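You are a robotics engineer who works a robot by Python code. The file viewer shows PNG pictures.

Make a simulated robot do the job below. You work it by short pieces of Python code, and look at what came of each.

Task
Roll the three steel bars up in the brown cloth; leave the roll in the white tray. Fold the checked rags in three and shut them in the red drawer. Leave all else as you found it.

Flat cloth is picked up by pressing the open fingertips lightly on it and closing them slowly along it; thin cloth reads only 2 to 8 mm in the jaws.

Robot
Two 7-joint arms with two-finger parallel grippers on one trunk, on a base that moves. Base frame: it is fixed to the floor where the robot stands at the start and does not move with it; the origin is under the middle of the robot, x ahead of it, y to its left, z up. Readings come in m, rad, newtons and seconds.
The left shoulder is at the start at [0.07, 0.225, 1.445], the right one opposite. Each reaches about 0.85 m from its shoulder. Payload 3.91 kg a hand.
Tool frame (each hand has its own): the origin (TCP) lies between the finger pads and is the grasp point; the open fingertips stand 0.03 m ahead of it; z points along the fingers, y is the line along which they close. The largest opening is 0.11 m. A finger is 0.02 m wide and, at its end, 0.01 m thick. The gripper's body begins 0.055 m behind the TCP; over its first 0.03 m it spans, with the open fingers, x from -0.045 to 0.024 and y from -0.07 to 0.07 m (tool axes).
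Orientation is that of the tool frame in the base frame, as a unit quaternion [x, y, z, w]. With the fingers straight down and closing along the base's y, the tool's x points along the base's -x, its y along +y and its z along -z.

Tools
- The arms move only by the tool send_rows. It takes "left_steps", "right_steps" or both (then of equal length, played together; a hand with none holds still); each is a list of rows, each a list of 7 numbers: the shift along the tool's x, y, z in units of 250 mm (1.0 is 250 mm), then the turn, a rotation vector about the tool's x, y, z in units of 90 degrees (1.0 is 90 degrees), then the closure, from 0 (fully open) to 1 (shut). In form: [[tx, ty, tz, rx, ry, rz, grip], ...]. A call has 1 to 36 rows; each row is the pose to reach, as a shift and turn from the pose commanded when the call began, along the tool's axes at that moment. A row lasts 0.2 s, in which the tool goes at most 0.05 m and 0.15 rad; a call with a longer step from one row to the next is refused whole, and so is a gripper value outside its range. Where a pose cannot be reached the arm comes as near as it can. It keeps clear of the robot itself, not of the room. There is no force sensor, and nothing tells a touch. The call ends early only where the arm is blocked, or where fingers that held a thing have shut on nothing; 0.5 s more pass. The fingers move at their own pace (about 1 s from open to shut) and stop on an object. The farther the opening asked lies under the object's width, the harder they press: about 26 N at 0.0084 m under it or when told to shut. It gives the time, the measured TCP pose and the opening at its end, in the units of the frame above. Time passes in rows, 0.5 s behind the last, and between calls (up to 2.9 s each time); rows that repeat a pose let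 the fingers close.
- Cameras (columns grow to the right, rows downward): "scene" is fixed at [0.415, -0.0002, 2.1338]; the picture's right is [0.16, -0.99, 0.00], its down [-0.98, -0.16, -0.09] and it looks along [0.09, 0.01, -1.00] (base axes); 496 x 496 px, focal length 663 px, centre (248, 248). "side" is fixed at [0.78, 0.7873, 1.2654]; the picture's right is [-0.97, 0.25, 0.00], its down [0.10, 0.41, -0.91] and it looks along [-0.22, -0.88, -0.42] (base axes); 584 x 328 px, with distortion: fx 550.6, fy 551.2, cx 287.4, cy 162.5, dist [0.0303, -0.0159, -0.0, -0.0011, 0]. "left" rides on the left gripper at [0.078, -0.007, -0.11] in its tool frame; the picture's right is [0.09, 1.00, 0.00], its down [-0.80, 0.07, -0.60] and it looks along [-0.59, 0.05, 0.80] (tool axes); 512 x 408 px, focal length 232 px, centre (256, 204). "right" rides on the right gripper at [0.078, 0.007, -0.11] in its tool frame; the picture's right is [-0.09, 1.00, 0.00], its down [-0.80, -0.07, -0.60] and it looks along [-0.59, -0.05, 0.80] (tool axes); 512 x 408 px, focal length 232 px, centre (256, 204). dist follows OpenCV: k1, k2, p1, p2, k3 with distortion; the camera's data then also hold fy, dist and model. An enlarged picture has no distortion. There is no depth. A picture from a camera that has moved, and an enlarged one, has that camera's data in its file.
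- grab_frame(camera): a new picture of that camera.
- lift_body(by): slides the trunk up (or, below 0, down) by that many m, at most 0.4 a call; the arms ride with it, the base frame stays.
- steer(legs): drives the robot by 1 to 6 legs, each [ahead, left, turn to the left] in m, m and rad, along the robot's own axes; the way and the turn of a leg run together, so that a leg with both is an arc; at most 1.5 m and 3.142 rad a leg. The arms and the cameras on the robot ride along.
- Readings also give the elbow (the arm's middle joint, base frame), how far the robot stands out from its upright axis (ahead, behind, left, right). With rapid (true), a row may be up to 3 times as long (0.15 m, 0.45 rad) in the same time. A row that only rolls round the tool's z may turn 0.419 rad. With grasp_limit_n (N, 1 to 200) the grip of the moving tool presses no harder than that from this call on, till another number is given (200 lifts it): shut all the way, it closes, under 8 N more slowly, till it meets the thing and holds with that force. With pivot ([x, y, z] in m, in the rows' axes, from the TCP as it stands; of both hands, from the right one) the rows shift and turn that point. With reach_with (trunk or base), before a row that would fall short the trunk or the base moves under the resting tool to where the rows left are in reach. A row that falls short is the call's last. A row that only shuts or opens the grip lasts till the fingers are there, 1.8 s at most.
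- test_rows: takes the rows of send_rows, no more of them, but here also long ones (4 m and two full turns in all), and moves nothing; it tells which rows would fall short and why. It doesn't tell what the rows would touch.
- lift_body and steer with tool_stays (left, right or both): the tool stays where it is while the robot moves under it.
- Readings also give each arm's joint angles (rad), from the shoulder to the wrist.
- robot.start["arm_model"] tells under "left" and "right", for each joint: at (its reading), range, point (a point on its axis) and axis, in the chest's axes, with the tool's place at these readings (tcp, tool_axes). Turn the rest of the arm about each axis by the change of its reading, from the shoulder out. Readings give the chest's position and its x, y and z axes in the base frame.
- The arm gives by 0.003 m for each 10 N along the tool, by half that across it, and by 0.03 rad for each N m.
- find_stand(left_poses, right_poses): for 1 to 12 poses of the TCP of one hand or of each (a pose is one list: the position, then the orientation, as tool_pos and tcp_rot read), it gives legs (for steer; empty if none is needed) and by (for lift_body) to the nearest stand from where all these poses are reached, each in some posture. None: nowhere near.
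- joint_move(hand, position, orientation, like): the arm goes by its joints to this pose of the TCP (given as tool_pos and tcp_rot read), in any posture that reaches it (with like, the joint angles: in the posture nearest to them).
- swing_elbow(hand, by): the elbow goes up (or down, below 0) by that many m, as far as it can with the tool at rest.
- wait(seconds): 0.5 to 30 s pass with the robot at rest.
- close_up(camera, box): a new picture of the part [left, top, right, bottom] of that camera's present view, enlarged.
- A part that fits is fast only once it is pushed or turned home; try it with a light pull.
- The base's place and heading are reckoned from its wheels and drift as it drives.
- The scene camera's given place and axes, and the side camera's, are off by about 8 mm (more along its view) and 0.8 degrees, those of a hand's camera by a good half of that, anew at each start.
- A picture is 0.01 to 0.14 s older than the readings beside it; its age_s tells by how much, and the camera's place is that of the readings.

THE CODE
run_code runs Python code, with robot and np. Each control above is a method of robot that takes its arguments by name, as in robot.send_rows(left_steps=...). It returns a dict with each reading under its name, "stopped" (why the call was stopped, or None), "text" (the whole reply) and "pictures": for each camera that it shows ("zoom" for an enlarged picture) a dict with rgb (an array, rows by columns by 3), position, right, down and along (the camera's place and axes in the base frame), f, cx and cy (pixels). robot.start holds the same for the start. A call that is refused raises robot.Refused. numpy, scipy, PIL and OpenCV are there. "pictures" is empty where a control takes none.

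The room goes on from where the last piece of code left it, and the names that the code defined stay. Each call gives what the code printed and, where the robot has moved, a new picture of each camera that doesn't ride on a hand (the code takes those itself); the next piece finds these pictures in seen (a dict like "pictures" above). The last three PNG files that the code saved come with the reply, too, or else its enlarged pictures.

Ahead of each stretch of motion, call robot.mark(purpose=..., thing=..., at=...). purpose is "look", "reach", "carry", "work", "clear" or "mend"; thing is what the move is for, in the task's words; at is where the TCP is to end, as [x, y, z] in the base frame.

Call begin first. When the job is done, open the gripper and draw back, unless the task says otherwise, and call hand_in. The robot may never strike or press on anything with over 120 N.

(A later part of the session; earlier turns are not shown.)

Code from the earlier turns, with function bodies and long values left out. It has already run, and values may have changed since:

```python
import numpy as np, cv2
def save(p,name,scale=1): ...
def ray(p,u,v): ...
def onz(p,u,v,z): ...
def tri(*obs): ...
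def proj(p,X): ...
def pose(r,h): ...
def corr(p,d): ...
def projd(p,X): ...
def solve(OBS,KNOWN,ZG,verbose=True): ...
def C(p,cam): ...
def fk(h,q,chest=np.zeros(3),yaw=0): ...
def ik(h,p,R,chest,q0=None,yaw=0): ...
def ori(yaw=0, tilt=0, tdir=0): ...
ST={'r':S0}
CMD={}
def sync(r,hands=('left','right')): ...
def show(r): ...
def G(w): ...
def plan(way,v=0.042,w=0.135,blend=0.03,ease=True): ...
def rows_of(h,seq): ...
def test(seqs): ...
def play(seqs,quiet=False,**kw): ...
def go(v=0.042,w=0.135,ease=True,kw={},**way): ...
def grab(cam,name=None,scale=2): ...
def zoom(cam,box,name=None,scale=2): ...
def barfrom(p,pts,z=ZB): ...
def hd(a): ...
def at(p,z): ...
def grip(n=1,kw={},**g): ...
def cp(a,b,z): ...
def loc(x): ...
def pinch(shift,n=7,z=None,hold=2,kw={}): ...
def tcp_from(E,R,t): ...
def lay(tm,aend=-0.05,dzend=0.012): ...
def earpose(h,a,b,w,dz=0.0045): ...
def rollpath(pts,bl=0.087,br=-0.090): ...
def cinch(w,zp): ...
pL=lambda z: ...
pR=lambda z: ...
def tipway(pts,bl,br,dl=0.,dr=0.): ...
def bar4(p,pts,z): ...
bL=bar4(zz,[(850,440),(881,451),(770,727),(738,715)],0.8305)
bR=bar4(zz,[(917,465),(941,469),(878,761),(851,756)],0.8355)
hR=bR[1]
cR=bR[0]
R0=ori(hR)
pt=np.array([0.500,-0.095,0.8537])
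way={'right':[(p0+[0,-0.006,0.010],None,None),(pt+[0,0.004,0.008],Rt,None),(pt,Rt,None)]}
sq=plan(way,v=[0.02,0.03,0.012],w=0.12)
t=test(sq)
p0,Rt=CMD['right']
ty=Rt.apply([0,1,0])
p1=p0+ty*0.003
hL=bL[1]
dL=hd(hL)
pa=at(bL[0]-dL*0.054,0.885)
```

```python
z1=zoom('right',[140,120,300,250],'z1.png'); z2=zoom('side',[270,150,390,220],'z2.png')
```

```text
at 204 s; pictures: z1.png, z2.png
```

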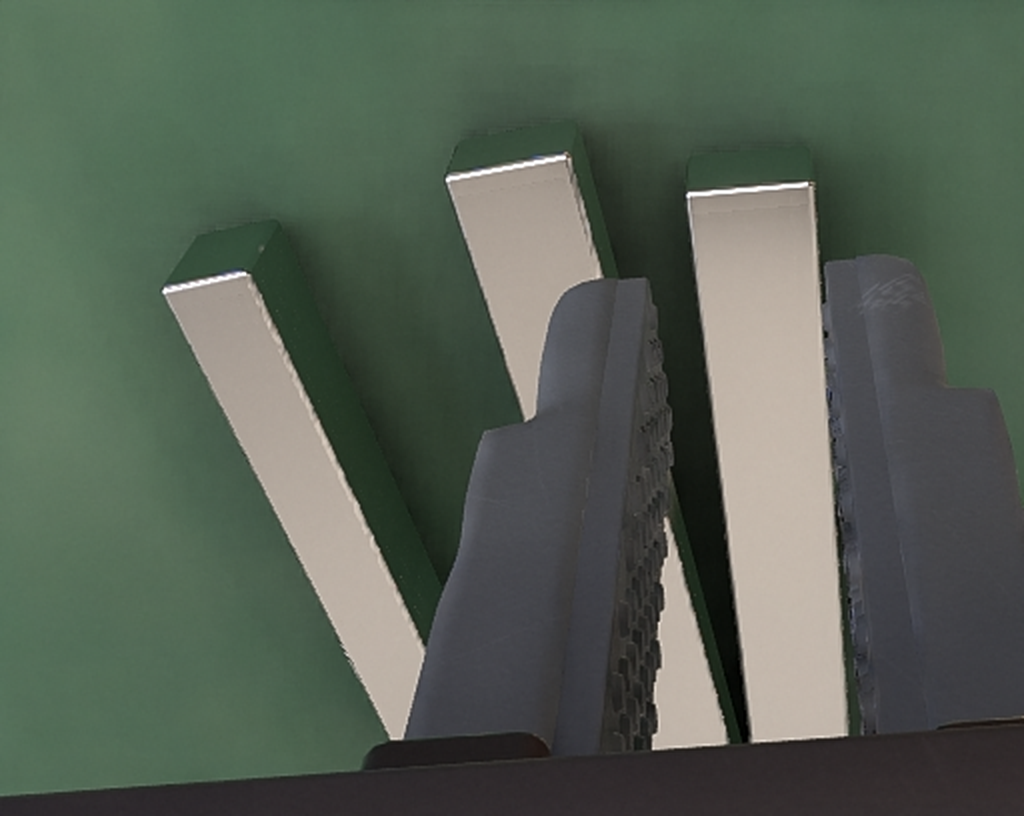

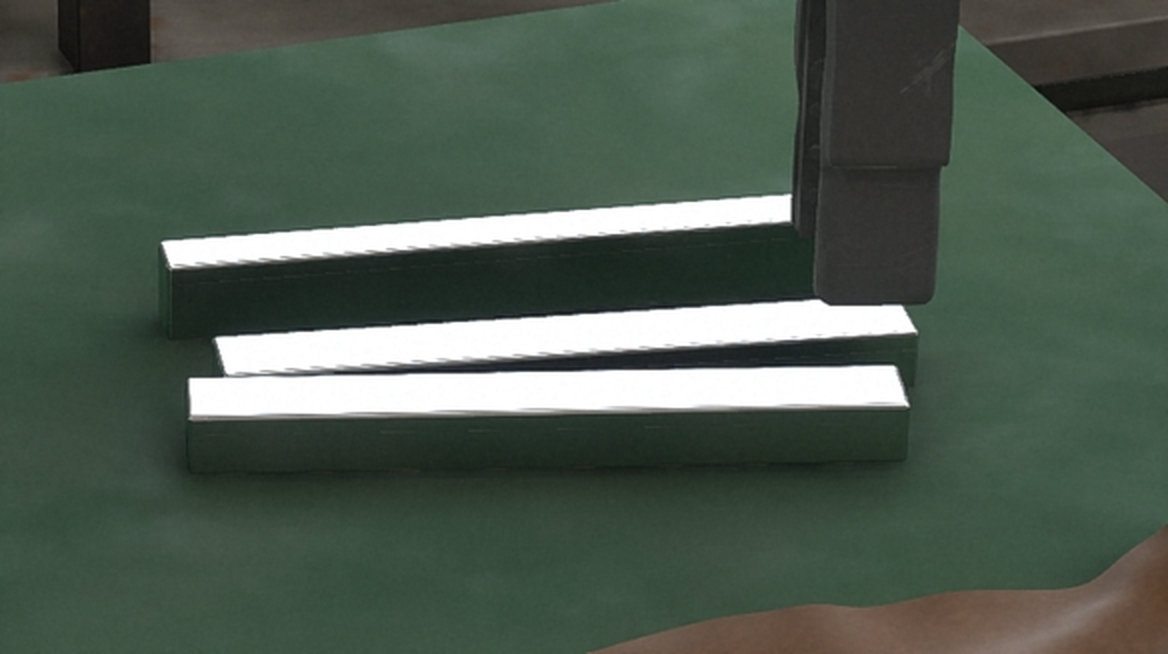

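```python
def P(p,u,v,z): return onz(p,u/2,v/2,z)
for zt in (0.8305,0.8315):
    L1,L2,L3,L4=[P(z1,*a,zt) for a in [(688,194),(814,185),(750,742),(848,738)]]
    M1,M2,M4=[P(z1,*a,zt) for a in [(447,179),(569,155),(727,743)]]
    print(zt,'L',L1,L2,L3,L4,np.linalg.norm(L1-L2),np.degrees(np.arctan2(*(L3+L4-L1-L2)[[1,0]])))
    print('M',M1,M2,M4,np.linalg.norm(M1-M2),np.degrees(np.arctan2(*(M4-M2)[[1,0]])))
R1,R2,R3,R4=[P(z1,*a,0.8355) for a in [(163,290),(248,272),(390,738),(425,648)]]
print('R',R1,R2,R3,R4,np.linalg.norm(R1-R2),np.degrees(np.arctan2(*(R3-R1)[[1,0]])))
print('bottoms',P(z1,690,156,0.820),P(z1,810,147,0.820),P(z1,197,236,0.820),P(z1,276,220,0.820))
# heights from side camera
for u,v1,v2 in [(190,418,472),(908,406,460),(172,268,339)]:
    print(u, np.arccos(ray(z2,u/2,v1/2)@ray(z2,u/2,v2/2)/np.linalg.norm(ray(z2,u/2,v1/2))/np.linalg.norm(ray(z2,u/2,v2/2))) if not isinstance(ray(z2,1,1),tuple) else None)
print(tri((z1,814/2,185/2),(z2,908/2,406/2)))
```

```text
0.8305 L [0.4493 0.0023 0.8305] [0.4528 0.0171 0.8305] [ 0.5397 -0.0188  0.8305] [ 0.5437 -0.0038  0.8305] 0.015218247734208622 -13.00493372012644
M [ 0.4385 -0.0246  0.8305] [ 0.4402 -0.0095  0.8305] [ 0.5388 -0.0223  0.8305] 0.015142842615712637 -7.383698582873765
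0.8315 L [0.4488 0.0024 0.8315] [0.4524 0.0171 0.8315] [ 0.5388 -0.0185  0.8315] [ 0.5427 -0.0036  0.8315] 0.01512623553985345 -13.004933720126434
M [ 0.4382 -0.0243  0.8315] [ 0.4399 -0.0093  0.8315] [ 0.5379 -0.022   0.8315] 0.015051286333926335 -7.383698582873759
R [ 0.4392 -0.062   0.8355] [ 0.4402 -0.0509  0.8355] [ 0.5171 -0.0696  0.8355] [ 0.502  -0.0566  0.8355] 0.011136996735114929 -5.554806263201845
bottoms [0.4488 0.0024 0.82  ] [0.4523 0.0171 0.82  ] [ 0.4392 -0.0625  0.82  ] [ 0.4404 -0.0516  0.82  ]
190 None
908 None
172 None
(array([0.4522, 0.0175, 0.8304]), [0.0008, 0.0008])
at 204 s; pictures: none, as the robot has not moved
```

```python
hL=-13.0; dL=hd(hL); nL=np.array([0.4508,0.0098,0])
ofs=np.array([0.001,0.0008,0])   # the arm rests about 1 mm short
pa=at(nL-dL*0.012+ofs,0.866); pb=at(nL-dL*0.010+ofs,0.8522); pc=at(nL+dL*0.050+ofs,0.8522)
robot.mark(purpose='reach',thing='steel bar',at=pc.tolist())
r=go(v=[0.025,0.012,0.022],right=[(pa,ori(hL),G(0.019)),(pb,None,None),(pc,None,None)])
r=play({'right':[(pc,ori(hL),1.0)]*2})
Rb=grab('right','right.png')
```

```text
stopped: None t 206.2 base [0.0785, 0.1468, 0.0] chest [0.0803, 0.1485, 1.3742]
left [0.3799 0.3529 0.9192] err [-0.0001  0.0004 -0.0008] rot [ 0.  -0.3  0.3] w 0.0179 q [ 1.12  0.99 -1.81  2.09 -1.13 -0.52  1.07]
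right [ 0.4996 -0.0008  0.8521] err [-0.0009 -0.0002 -0.0001] rot [-0.1  0.  -0.1] w 0.0173 q [ 0.93  0.6  -1.53  1.47 -1.16 -0.48  2.56]
stopped: None t 206.9 base [0.0785, 0.1468, 0.0] chest [0.0802, 0.1487, 1.3741]
left [0.3799 0.3531 0.9191] err [-0.0001  0.0006 -0.0009] rot [ 0.  -0.3  0.3] w 0.0179 q [ 1.12  0.99 -1.81  2.09 -1.13 -0.52  1.07]
right [ 0.4997 -0.0009  0.8519] err [-0.0008 -0.0003 -0.0003] rot [-0.1  0.1 -0.1] w 0.0155 q [ 0.93  0.6  -1.53  1.47 -1.16 -0.48  2.56]
at 207 s; pictures: scene, side, right.png
```

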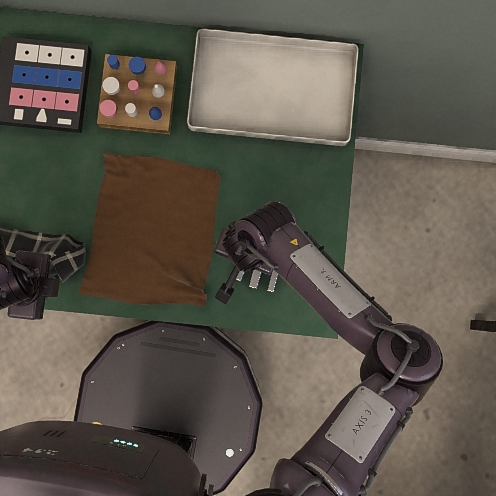

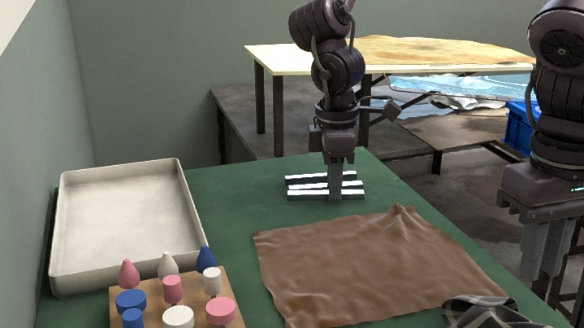

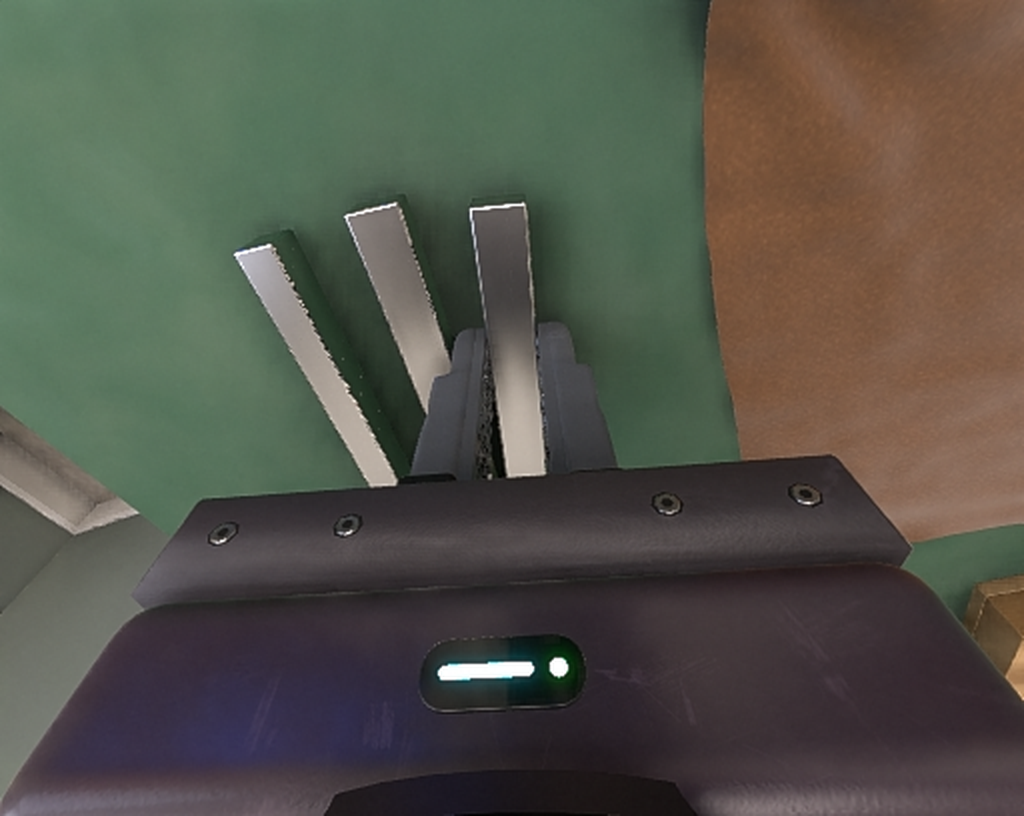

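```python
zt=0.831
M1,M2,M3,M4=[P(Rb,*a,zt) for a in [(346,216),(398,204),(424,408),(449,358)]]
L1,L2,L3,L4=[P(Rb,*a,zt) for a in [(471,208),(525,204),(506,474),(546,473)]]
R1,R2,R3,R4=[P(Rb,*a,0.8355) for a in [(235,254),(271,244),(370,484),(397,482)]]
ang=lambda d:np.degrees(np.arctan2(d[1],d[0]))
print('M',(M1+M2)/2,ang(M3-M1),ang(M4-M2)); print('L',(L1+L2)/2,ang(L3-L1),ang(L4-L2)); print('R',(R1+R2)/2,ang(R3-R1),ang(R4-R2))
pm,Rm=pose(ST['r'],'right'); print('L end in tool',Rm.inv().apply((L1+L2)/2-pm))
```

```text
M [ 0.4415 -0.022   0.831 ] -6.389654005130946 -6.794715393398354
L [0.4513 0.0103 0.831 ] -13.522304631106659 -12.807247607776754
R [ 0.4396 -0.056   0.8355] -5.321798441505212 -5.5892296982298735
L end in tool [0.0497 0.     0.021 ]
at 207 s; pictures: none, as the robot has not moved
```

```python
hM=-6.6; nM=np.array([0.4415,-0.022,0]); pl=at(nM+hd(hM)*0.0497+ofs*[1,0.5,0],0.8642)
p0=CMD['right'][0].copy()
robot.mark(purpose='carry',thing='steel bar',at=pl.tolist())
r=go(v=[0.02,0.02,0.008],right=[(at(p0,0.870),None,None),(at(pl,0.870),ori(hM),None),(pl,None,None)])
hR=-5.45; nR=np.array([0.4396,-0.056,0]); cR=nR+hd(hR)*0.0645; lat=hd(hR+90)
piv=cR-lat*0.0055
def tipR(s,h,w=0.030): return at(piv+lat*(-s-w/2)+ofs,0.850+h)   # left fingertip's inner edge: s to the right of the pivot, h above the table
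robot.mark(purpose='reach',thing='steel bar',at=tipR(-0.014,0.010).tolist())
r=play({'right':[(pl,ori(hM),G(0.026))]*2},quiet=True)
r=go(v=[0.025,0.025,0.015],right=[(at(pl,0.882),None,None),(tipR(-0.014,0.032),ori(hR),G(0.031)),(tipR(-0.014,0.010),None,None)])
Rb=grab('right','right.png')
```

```text
clock: 208.8
left_tool_pos: [0.3799, 0.3525, 0.9191]
left_tcp_rot: [0.688, 0.725, 0.002, 0.002]
left_gripper_width: 0.0179
left_joint angles: [1.119, 0.991, -1.806, 2.093, -1.127, -0.52, 1.066]
left_elbow: [0.306, 0.613, 1.291]
right_tool_pos: [0.4905, -0.0284, 0.8655]
right_tcp_rot: [0.057, 0.998, -0.002, 0.0]
right_gripper_width: 0.0
right_joint angles: [0.946, 0.703, -1.536, 1.567, -1.166, -0.466, 2.445]
right_elbow: [0.342, -0.256, 1.233]
right joints allow a turn about the tool's z of: [0.698, -5.934]
trunk travel left (down, up): [-0.869, 0.071]
robot x, y, heading: [0.0785, 0.1467, 0.0]
stands out: [0.5, 0.26, 0.54, 0.47]
chest position: [0.0801, 0.148, 1.3741]
chest axes: [[1.0, 0.0004, -0.0034], [-0.0004, 1.0, -0.0003], [0.0034, 0.0003, 1.0]]
stopped in row 5 (right hand): the held thing left the tool; the commanded pose is now the measured one
stopped: stopped in row 5 (right hand): the held thing left the tool; the commanded pose is now the measured one t 208.8 base [0.0785, 0.1467, 0.0] chest [0.0801, 0.148, 1.3741]
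left [0.3799 0.3525 0.9191] err [-0.0001 -0.     -0.0009] rot [ 0.  -0.3  0.3] w 0.0179 q [ 1.12  0.99 -1.81  2.09 -1.13 -0.52  1.07]
right [ 0.4905 -0.0284  0.8655] err [-0.0014 -0.0011  0.0013] rot [-0.2  0.   0.1] w 0.0 q [ 0.95  0.7  -1.54  1.57 -1.17 -0.47  2.44]
stopped: None t 211.3 base [0.0785, 0.1467, 0.0] chest [0.0783, 0.1482, 1.3745]
left [0.379  0.3528 0.9195] err [-0.001   0.0003 -0.0005] rot [ 0.1 -0.4  0.3] w 0.0179 q [ 1.12  0.99 -1.81  2.09 -1.13 -0.52  1.06]
right [ 0.5051 -0.0681  0.8654] err [ 0.0009 -0.0003  0.0054] rot [ 0.2 -0.5 -0.2] w 0.0308 q [ 0.95  0.78 -1.52  1.53 -1.13 -0.42  2.31]
at 211 s; pictures: scene, side, right.png
```

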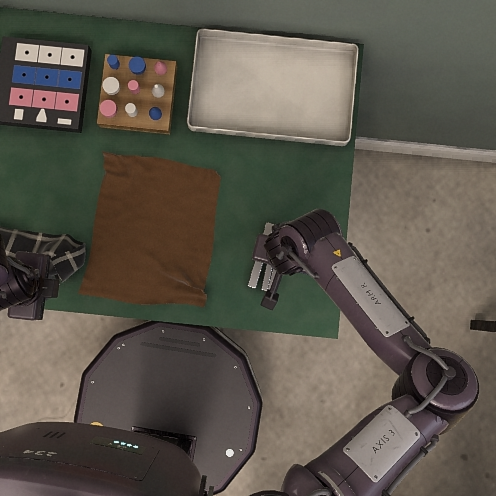

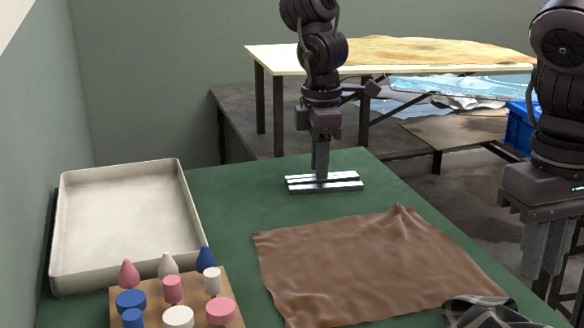

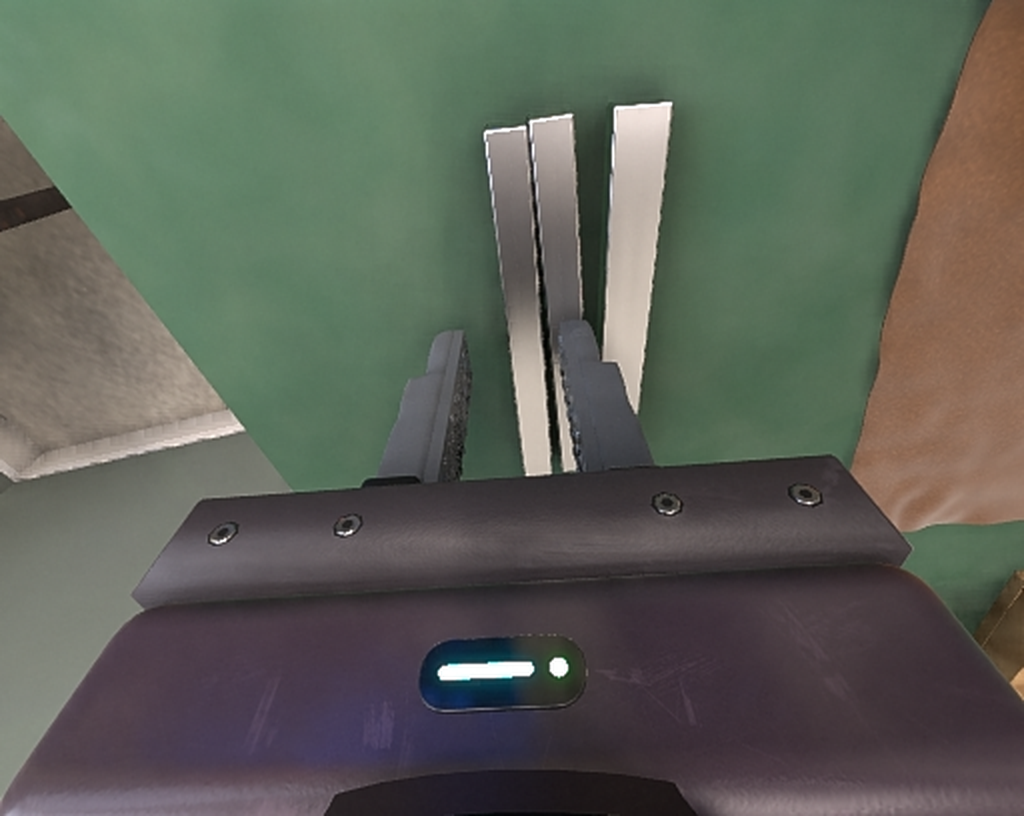

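```python
_play0=play
def play(seqs,quiet=False,**kw):
    r=_play0(seqs,quiet=quiet,**kw)
    if r['stopped']: raise RuntimeError('stopped: '+str(r['stopped']))
    return r
zs_=0.8354; zf=0.8314
R1,R2,R3,R4=[P(Rb,*a,zs_) for a in [(484,131),(526,126),(526,475),(551,473)]]
M1,M2,M3,M4=[P(Rb,*a,zs_) for a in [(530,120),(573,114),(562,470),(582,315)]]
L1,L2,L3,L4=[P(Rb,*a,zf) for a in [(614,107),(671,102),(604,358),(640,410)]]
for n,q in (('R',(R1,R2,R3,R4)),('M',(M1,M2,M3,M4)),('L',(L1,L2,L3,L4))): print(n,q[0],q[1],ang(q[2]-q[0]),ang(q[3]-q[1]))
z2=zoom('side',[270,150,390,220],'z2.png')
```

```text
R [ 0.4392 -0.0634  0.8354] [ 0.4402 -0.0524  0.8354] -4.978297867260249 -5.163303702882308
M [ 0.4391 -0.0512  0.8354] [ 0.4399 -0.0402  0.8354] -3.556057110142232 -3.489190218759693
L [ 0.4408 -0.0291  0.8314] [ 0.4425 -0.0145  0.8314] -6.166592085085201 -6.130815294154525
at 211 s; pictures: z2.png
```

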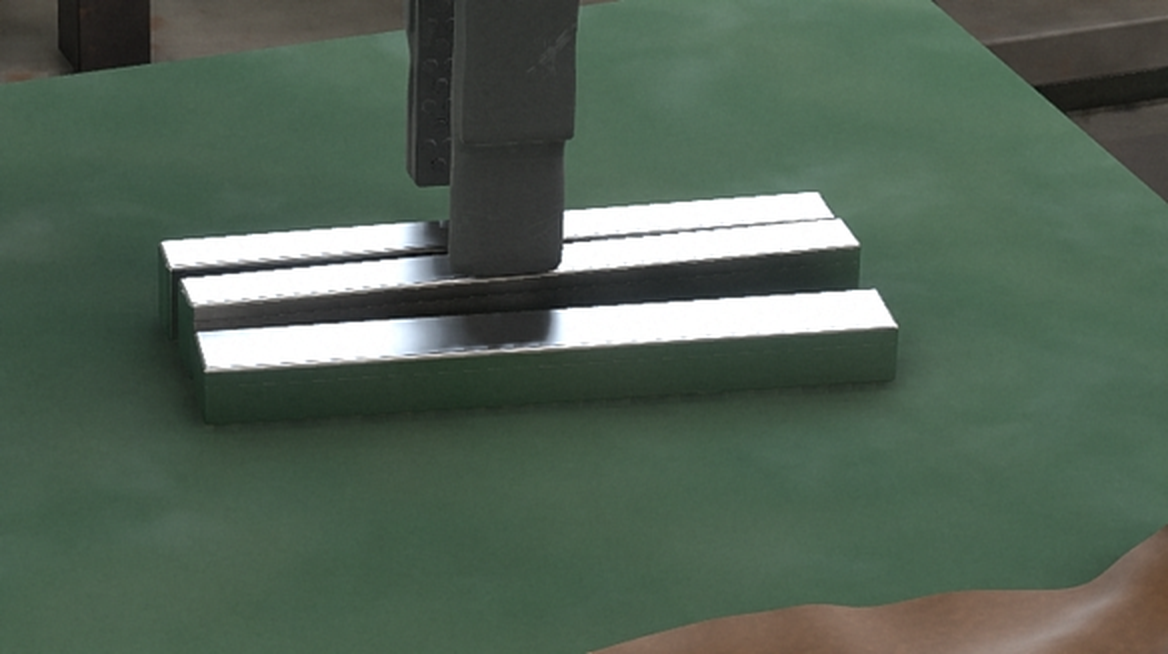

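```python
hP=-5.0; cP=np.array([0.504,-0.0566,0]); of=np.array([0.001,0.0003,0])
p0=pose(ST['r'],'right')[0]
robot.mark(purpose='mend',thing='steel bars',at=at(cP+[0,-0.011,0],0.8625).tolist())
R0=ori(hP); g=G(0.034)
seq=[(at(p0,0.872),R0,g),(at(p0*0.6+cP*0.4,0.873),R0,g),(at(cP+of,0.872),R0,g),(at(cP+of,0.868),R0,g),(at(cP+of,0.8626),R0,g)]
r=play({'right':seq})
r=play({'right':[(at(cP+of,0.8626),R0,1.0)]*2})
cP2=cP+[-0.001,-0.011,0]
r=go(v=0.008,right=[(at(cP2+of,0.8628),None,None)])
Rb=grab('right','right.png')
```

```text
stopped: None t 212.6 base [0.0785, 0.1468, 0.0] chest [0.0805, 0.1477, 1.3741]
left [0.38   0.3524 0.9194] err [ 0.     -0.0001 -0.0006] rot [ 0.2 -0.3  0.3] w 0.0179 q [ 1.12  0.99 -1.81  2.09 -1.13 -0.52  1.07]
right [ 0.5045 -0.0566  0.8624] err [-0.0005 -0.0003 -0.0002] rot [ 0.2 -0.4 -0. ] w 0.0337 q [ 0.94  0.75 -1.51  1.53 -1.14 -0.43  2.33]
stopped: None t 218.0 base [0.0785, 0.1468, 0.0] chest [0.0809, 0.1479, 1.3741]
left [0.3801 0.3525 0.9192] err [ 0.0001 -0.     -0.0008] rot [ 0.  -0.3  0.3] w 0.0179 q [ 1.12  0.99 -1.81  2.09 -1.13 -0.52  1.07]
right [ 0.5054 -0.0564  0.8619] err [ 0.0004 -0.0001 -0.0007] rot [ 0.2 -0.2 -0.2] w 0.0235 q [ 0.94  0.75 -1.51  1.52 -1.14 -0.43  2.33]
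stopped: None t 219.2 base [0.0785, 0.1468, 0.0] chest [0.0805, 0.148, 1.3741]
left [0.38   0.3526 0.9192] err [ 0.      0.0001 -0.0008] rot [ 0.  -0.3  0.3] w 0.0179 q [ 1.12  0.99 -1.81  2.09 -1.13 -0.52  1.07]
right [ 0.5042 -0.0663  0.862 ] err [ 0.0002  0.001  -0.0008] rot [ 0.3 -0.2 -0.2] w 0.0235 q [ 0.93  0.78 -1.51  1.53 -1.13 -0.42  2.3 ]
at 220 s; pictures: scene, side, right.png
```

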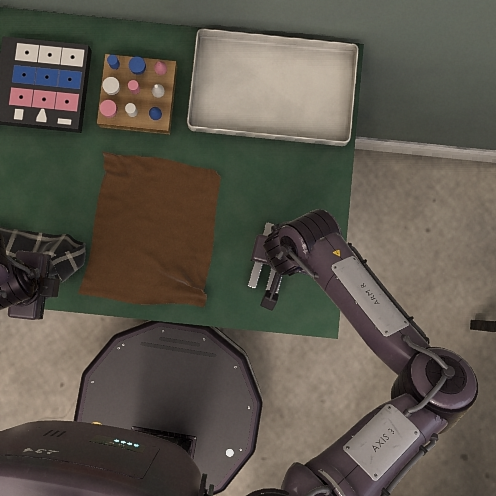

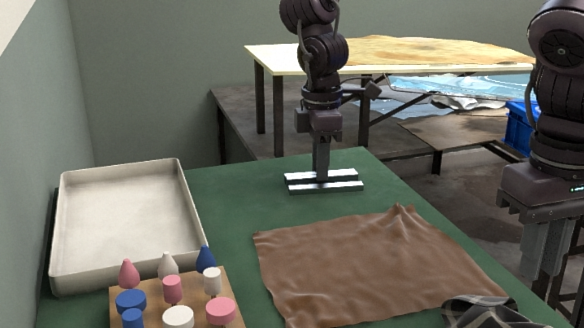

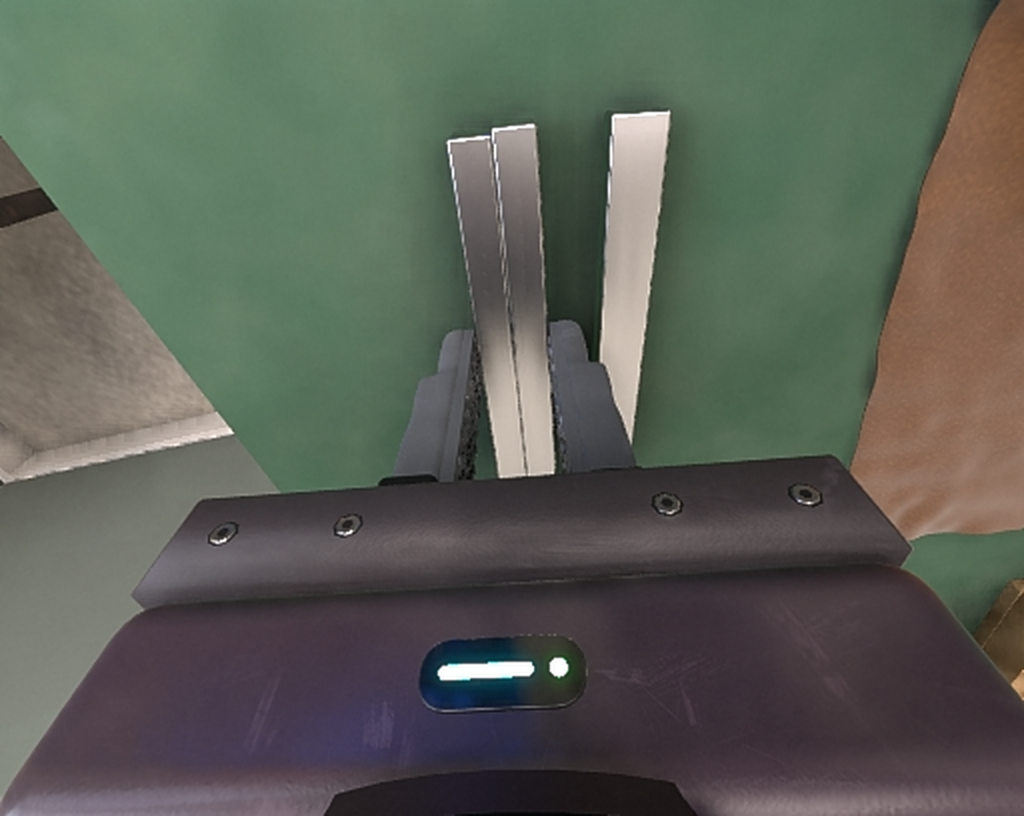

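```python
L1,L2,L3,L4=[P(Rb,*a,zf) for a in [(612,115),(669,111),(601,355),(634,440)]]
A1,A2,A3,A4=[P(Rb,*a,zs_) for a in [(448,140),(535,124),(499,476),(555,473)]]
hF=(ang(L3-L1)+ang(L4-L2))/2; cF=(L1+L2)/2+hd(hF)*0.0648
hP=(ang(A3-A1)+ang(A4-A2))/2; cP=(A1+A2)/2+hd(hP)*0.0648
print(cF,hF,cP,hP)
p0,R0=CMD['right']
robot.mark(purpose='reach',thing='steel bar',at=at(cF,0.8515).tolist())
r=play({'right':[(p0,R0,G(0.028))]},quiet=True)
RF=ori(hF); g=G(0.023); of=np.array([0.0003,0.0003,0])
seq=[(at(p0,0.871),R0,G(0.028)),(at(p0,0.875),R0,G(0.028)),(at((p0+cF)/2,0.876),RF,g),(at(cF+of,0.874),RF,g),(at(cF+of,0.868),RF,g),(at(cF+of,0.858),RF,g),(at(cF+of,0.8515),RF,g)]
r=play({'right':seq})
r=play({'right':[(at(cF+of,0.8515),RF,1.0)]})
Rb=grab('right','right.png')
```

```text
[ 0.5061 -0.0288  0.8314] -6.17191233583131 [ 0.503  -0.066   0.8354] -5.089007529946005
stopped: None t 222.6 base [0.0785, 0.1468, 0.0] chest [0.0806, 0.1482, 1.3745]
left [0.3801 0.3528 0.9191] err [ 0.0001  0.0003 -0.0009] rot [ 0.  -0.3  0.3] w 0.0179 q [ 1.12  0.99 -1.81  2.09 -1.13 -0.52  1.06]
right [ 0.5068 -0.0288  0.851 ] err [ 0.0004 -0.0003 -0.0005] rot [ 0.2 -0.1  0.1] w 0.0224 q [ 0.93  0.66 -1.53  1.47 -1.13 -0.45  2.37]
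stopped: None t 223.6 base [0.0785, 0.1468, 0.0] chest [0.0805, 0.1479, 1.3744]
left [0.38   0.3526 0.9192] err [ 0.      0.0001 -0.0008] rot [ 0.  -0.3  0.3] w 0.0179 q [ 1.12  0.99 -1.81  2.09 -1.13 -0.52  1.06]
right [ 0.5067 -0.0288  0.8514] err [ 0.0003 -0.0003 -0.0001] rot [ 0.2 -0.   0.1] w 0.0156 q [ 0.93  0.66 -1.53  1.47 -1.13 -0.45  2.37]
at 224 s; pictures: scene, side, right.png
```

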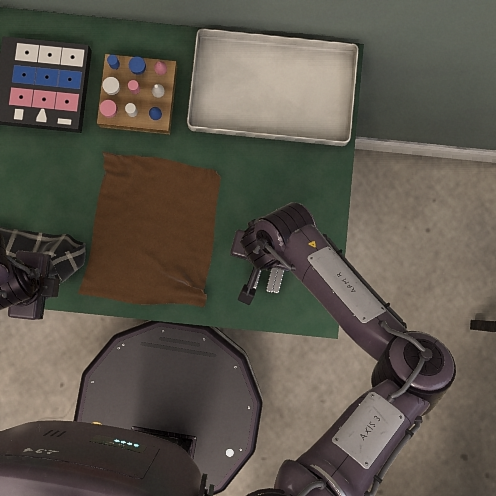

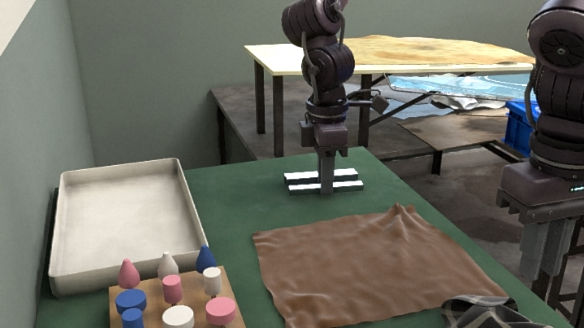

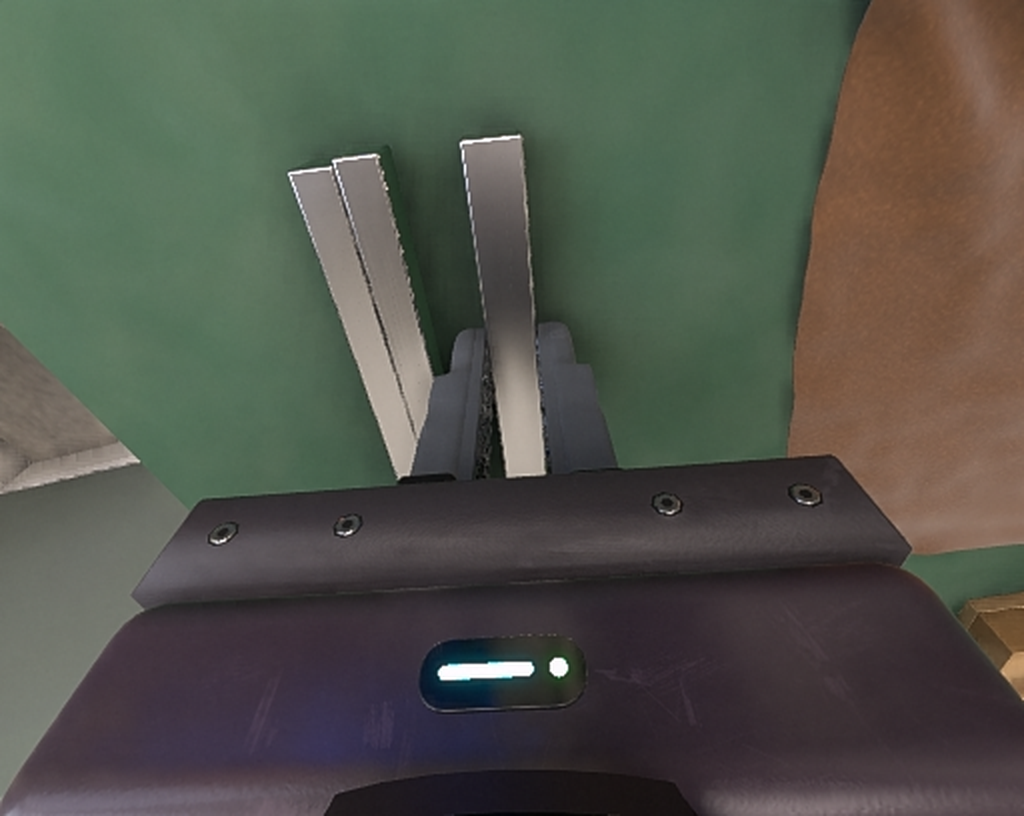

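```python
p0=CMD['right'][0].copy(); RP=ori(hP); pl=at(cP+[0.0008,-0.0003,0],0.8682)
robot.mark(purpose='carry',thing='steel bar',at=pl.tolist())
seq=[(at(p0,0.858),RF,1),(at(p0,0.870),RF,1),(at(p0,0.877),RF,1),(at(p0*0.65+pl*0.35,0.879),RP,1),(at(p0*0.2+pl*0.8,0.878),RP,1),(at(pl,0.875),RP,1),(at(pl,0.871),RP,1),(pl,RP,1)]
r=play({'right':seq})
Rb=grab('right','right.png'); zc=zoom('scene',[70,140,240,310],'zc.png')
```

```text
stopped: None t 225.6 base [0.0785, 0.1468, 0.0] chest [0.0807, 0.1477, 1.3744]
left [0.3801 0.3525 0.9192] err [ 0.0001 -0.     -0.0008] rot [ 0.2 -0.3  0.3] w 0.0179 q [ 1.12  0.99 -1.81  2.09 -1.13 -0.52  1.06]
right [ 0.5042 -0.0667  0.8679] err [ 0.0004 -0.0004 -0.0003] rot [ 0.1 -0.  -0.2] w 0.0155 q [ 0.96  0.78 -1.53  1.54 -1.14 -0.41  2.33]
at 226 s; pictures: scene, side, right.png, zc.png
```

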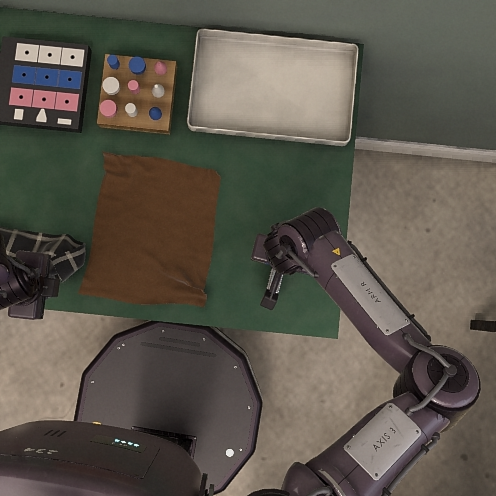

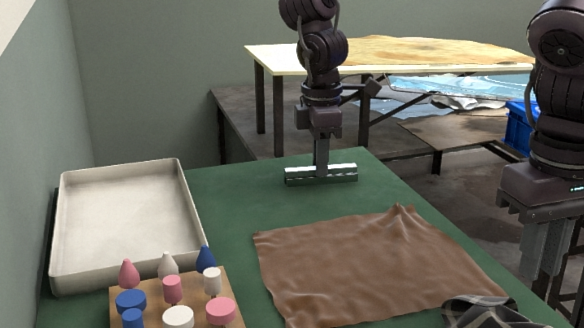

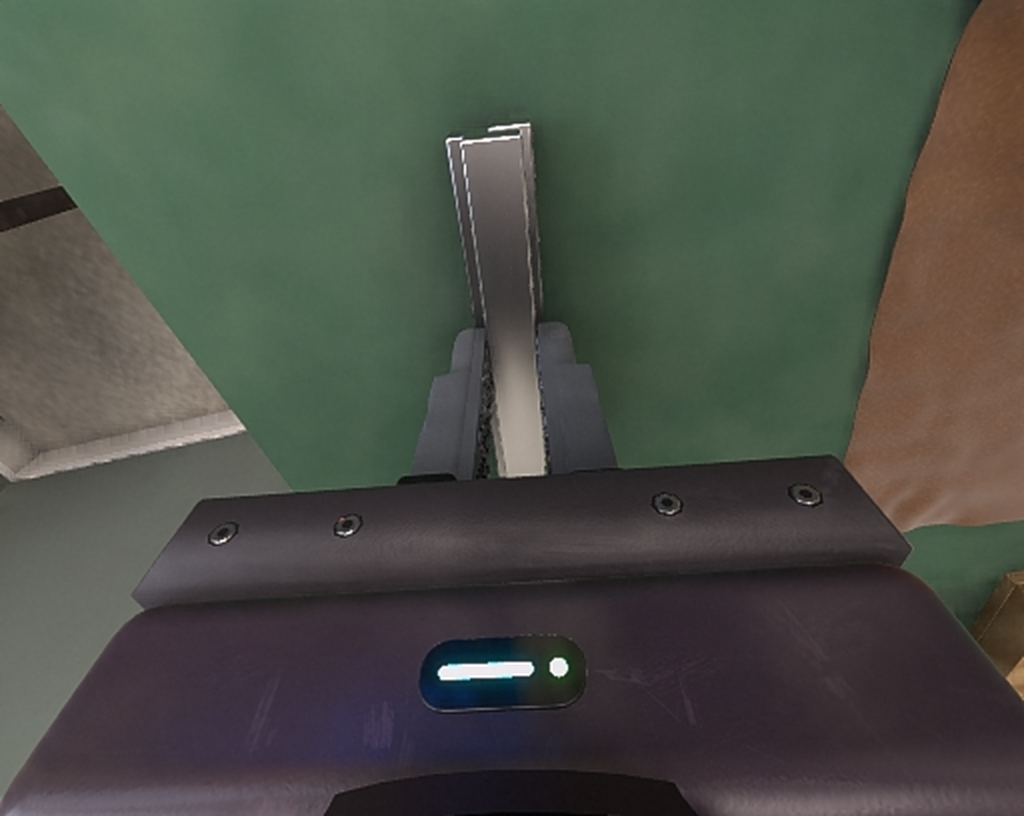

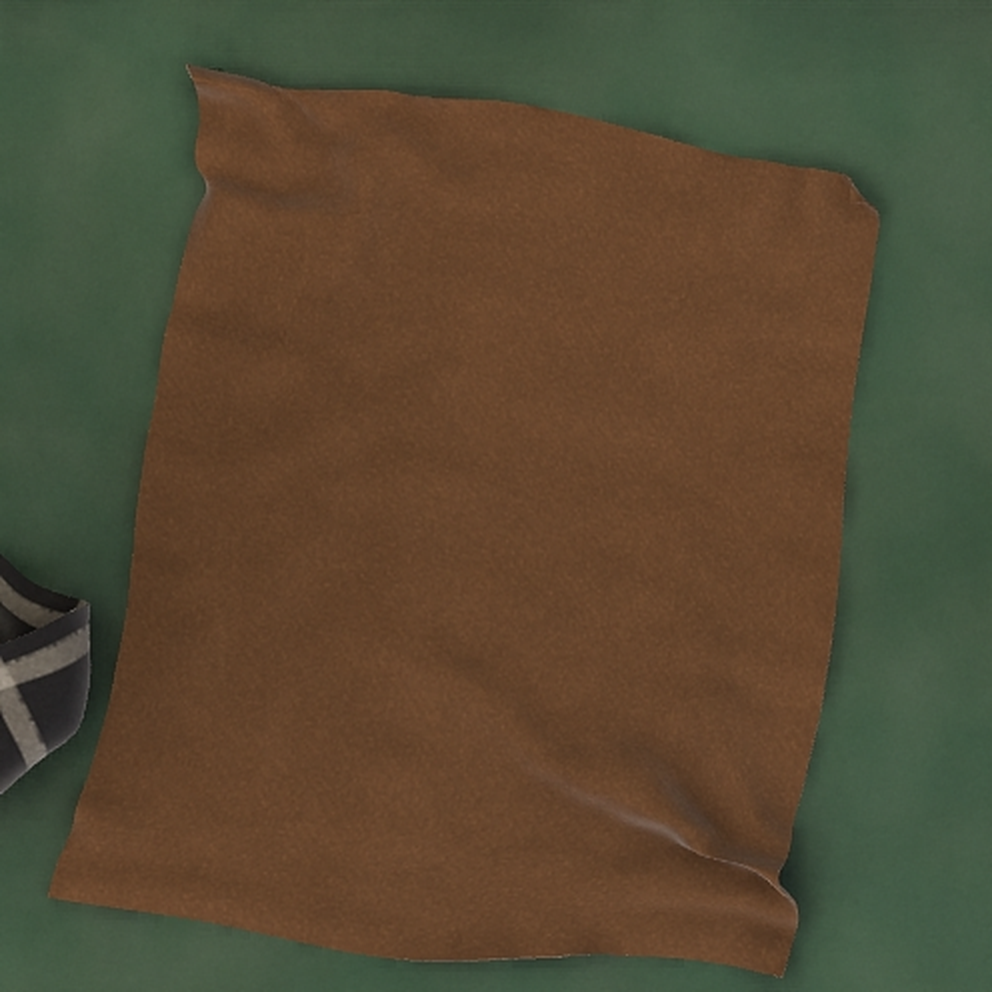

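```python
p0=CMD['right'][0].copy(); pg=at(cP+[0.0005,0,0],0.8512)
robot.mark(purpose='reach',thing='steel bars',at=pg.tolist())
r=play({'right':[(p0,RP,G(0.032))]},quiet=True)
r=play({'right':[(at(pg,0.862),RP,G(0.032)),(at(pg,0.854),RP,G(0.032)),(pg,RP,G(0.032))]},quiet=True)
r=play({'right':[(pg,RP,1.0)]})
for n,(u,v) in dict(NL=(50,895),NM=(420,961),NR=(783,977),FL=(188,65),FM=(520,104),FR=(880,185),LM=(135,550),RM=(835,620),L2=(100,750),R2=(810,760)).items(): print(n,P(zc,u,v,0.821).round(4))
Rb=grab('right','right.png')
```

```text
stopped: None t 232.4 base [0.0785, 0.1468, 0.0] chest [0.0804, 0.1475, 1.3744]
left [0.38   0.3522 0.9193] err [ 0.     -0.0003 -0.0007] rot [ 0.2 -0.3  0.3] w 0.0179 q [ 1.12  0.99 -1.81  2.09 -1.13 -0.52  1.06]
right [ 0.5042 -0.0668  0.8511] err [ 0.0007 -0.0008 -0.0001] rot [ 0.1 -0.3 -0.1] w 0.0235 q [ 0.93  0.76 -1.54  1.5  -1.09 -0.42  2.29]
NL [0.3733 0.3101 0.821 ]
NM [0.3716 0.1845 0.821 ]
NR [0.386  0.0641 0.821 ]
FL [0.6576 0.315  0.821 ]
FM [0.6629 0.2016 0.821 ]
FR [0.6555 0.0763 0.821 ]
LM [0.4918 0.3029 0.821 ]
RM [0.5068 0.0668 0.821 ]
L2 [0.4237 0.3024 0.821 ]
R2 [0.459  0.0672 0.821 ]
at 233 s; pictures: scene, side, right.png
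```

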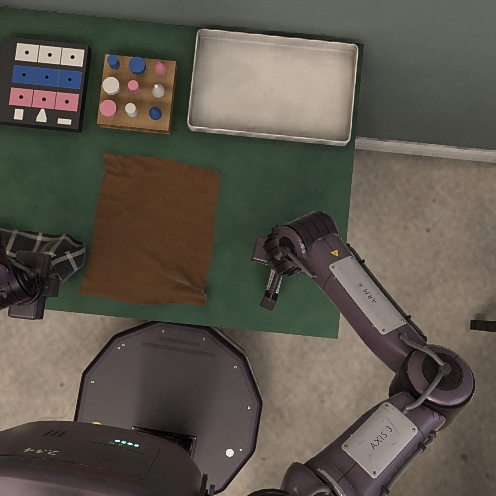

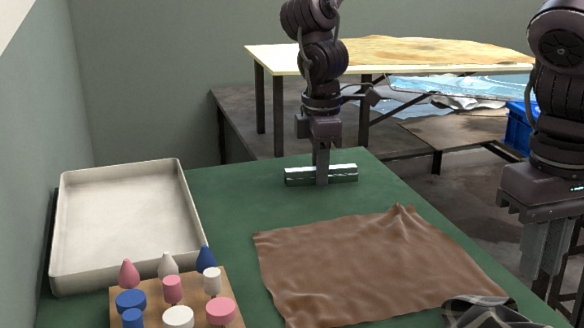

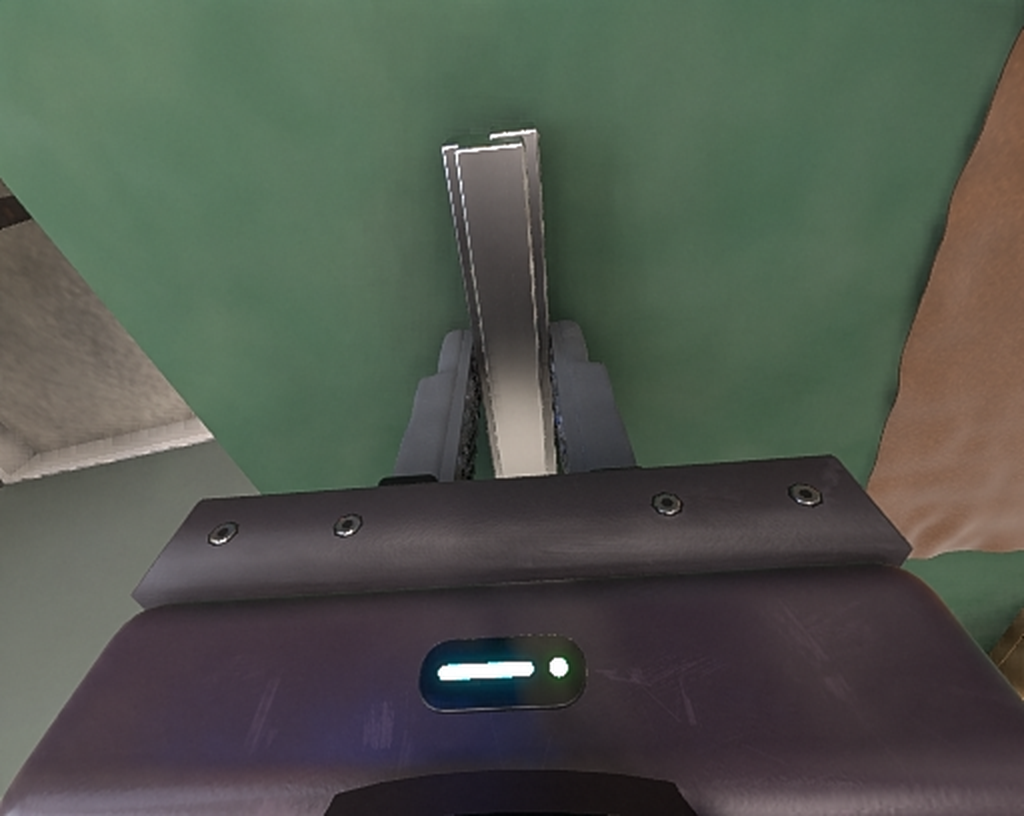

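```python
HC=1.8; ux=hd(HC); uy=hd(HC+90); PK=np.array([0.457,0.186,0.0])
p0=CMD['right'][0].copy(); RC=ori(90+HC); pl=cp(0,0,0.8524)
robot.mark(purpose='carry',thing='steel bars',at=pl.tolist())
r=go(v=0.012,right=[(at(p0,0.872),None,None)])
Rb=grab('right','right.png'); z2=zoom('side',[270,130,390,200],'z2.png')
```

```text
stopped: None t 234.2 base [0.0785, 0.1468, 0.0] chest [0.0812, 0.1476, 1.3743]
left [0.3803 0.3524 0.9192] err [ 0.0003 -0.0001 -0.0008] rot [ 0.2 -0.3  0.3] w 0.0179 q [ 1.12  0.99 -1.81  2.09 -1.13 -0.52  1.07]
right [ 0.504  -0.0663  0.8699] err [ 0.0005 -0.0003 -0.0021] rot [ 0.2 -0.4 -0.1] w 0.0235 q [ 0.95  0.78 -1.52  1.56 -1.14 -0.42  2.33]
at 235 s; pictures: scene, side, right.png, z2.png
```

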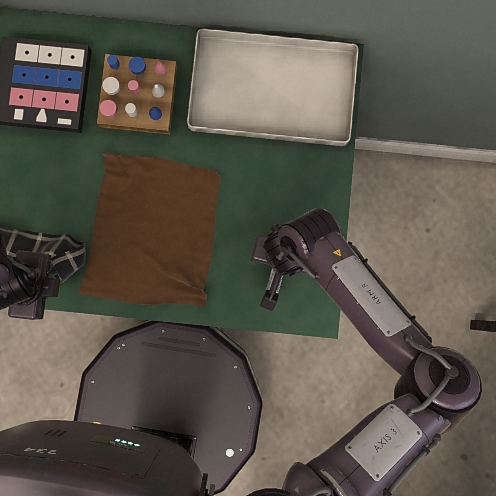

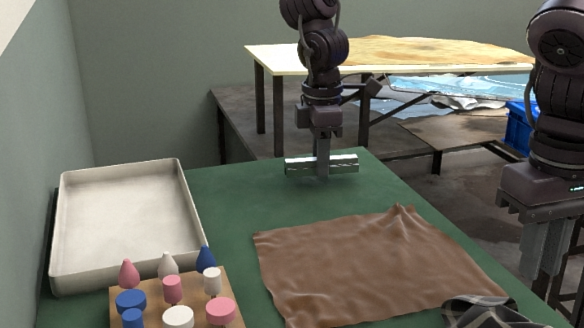

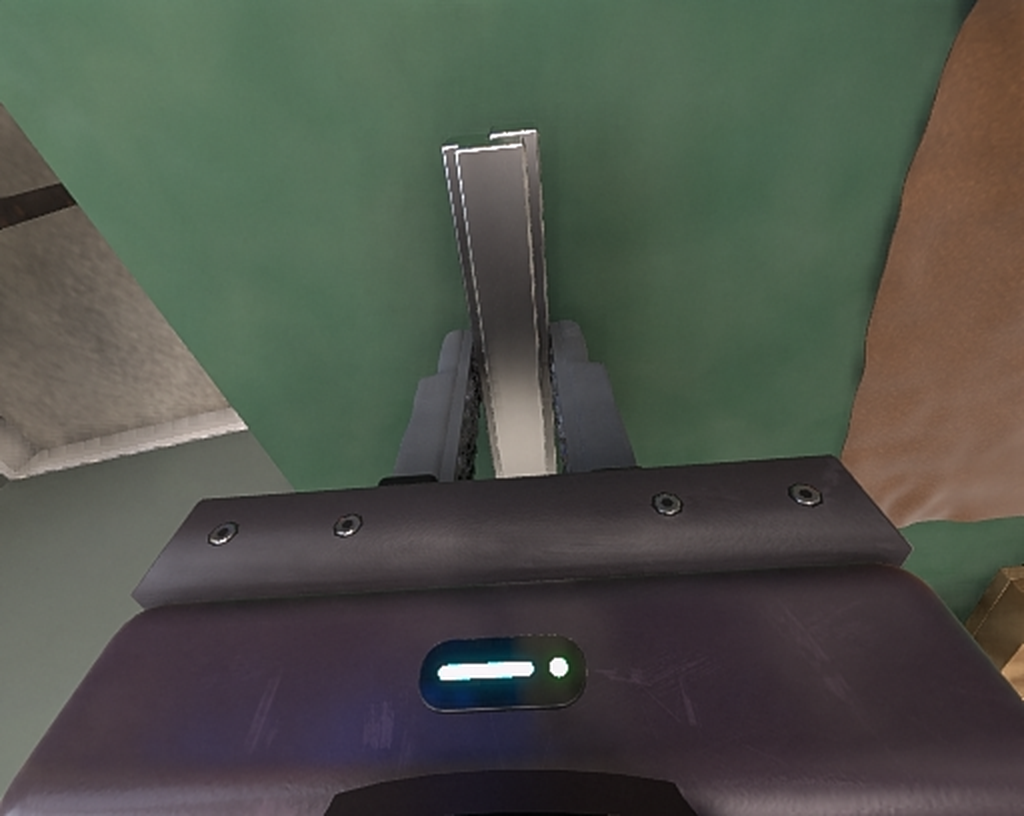

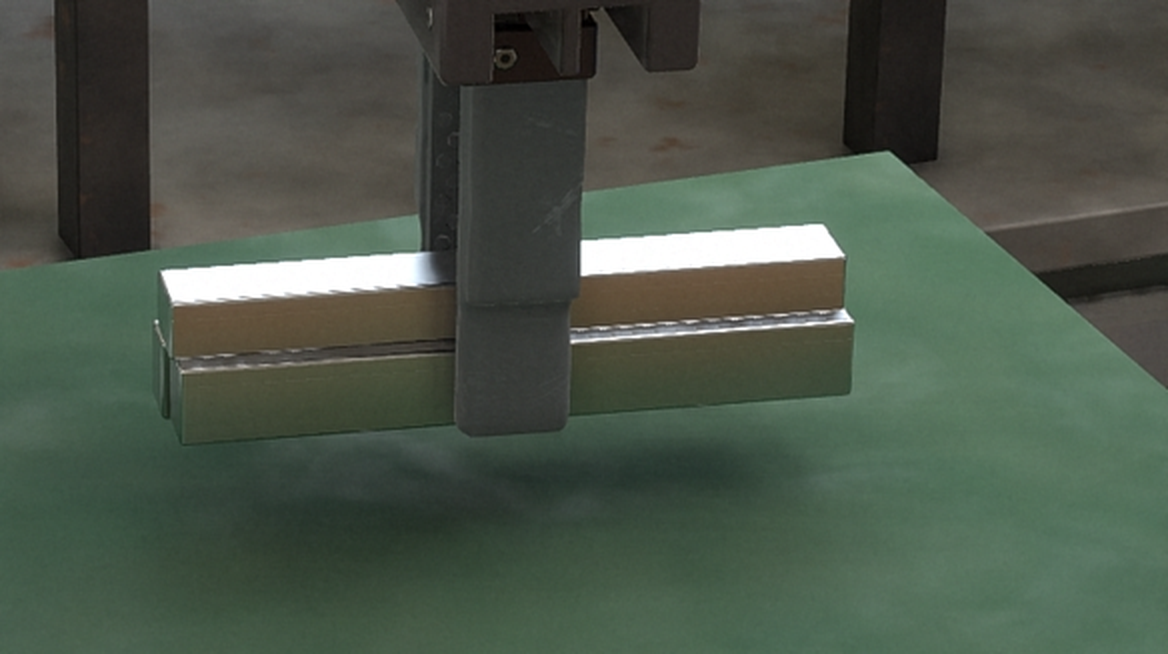

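```python
pl=cp(0,0,0.8528)
r=go(v=[0.025,0.028,0.02,0.008],w=0.12,right=[(np.array([0.500,-0.035,0.885]),ori(10),None),(cp(0.006,-0.015,0.882),RC,None),(cp(0,0,0.864),None,None),(pl,None,None)])
Rb=grab('right','right.png'); z2=zoom('side',[280,180,480,300],'z2.png')
```

```text
stopped: None t 241.1 base [0.0785, 0.1468, 0.0] chest [0.081, 0.1496, 1.3742]
left [0.3801 0.3531 0.9191] err [ 0.0001  0.0006 -0.0009] rot [ 0.  -0.3  0.3] w 0.0179 q [ 1.12  0.99 -1.81  2.09 -1.13 -0.52  1.07]
right [0.4582 0.1874 0.8517] err [ 0.0012  0.0014 -0.0011] rot [-0. -0. -0.] w 0.0235 q [ 1.08  0.06 -1.83  1.27 -1.15 -0.39  1.16]
at 242 s; pictures: scene, side, right.png, z2.png
```

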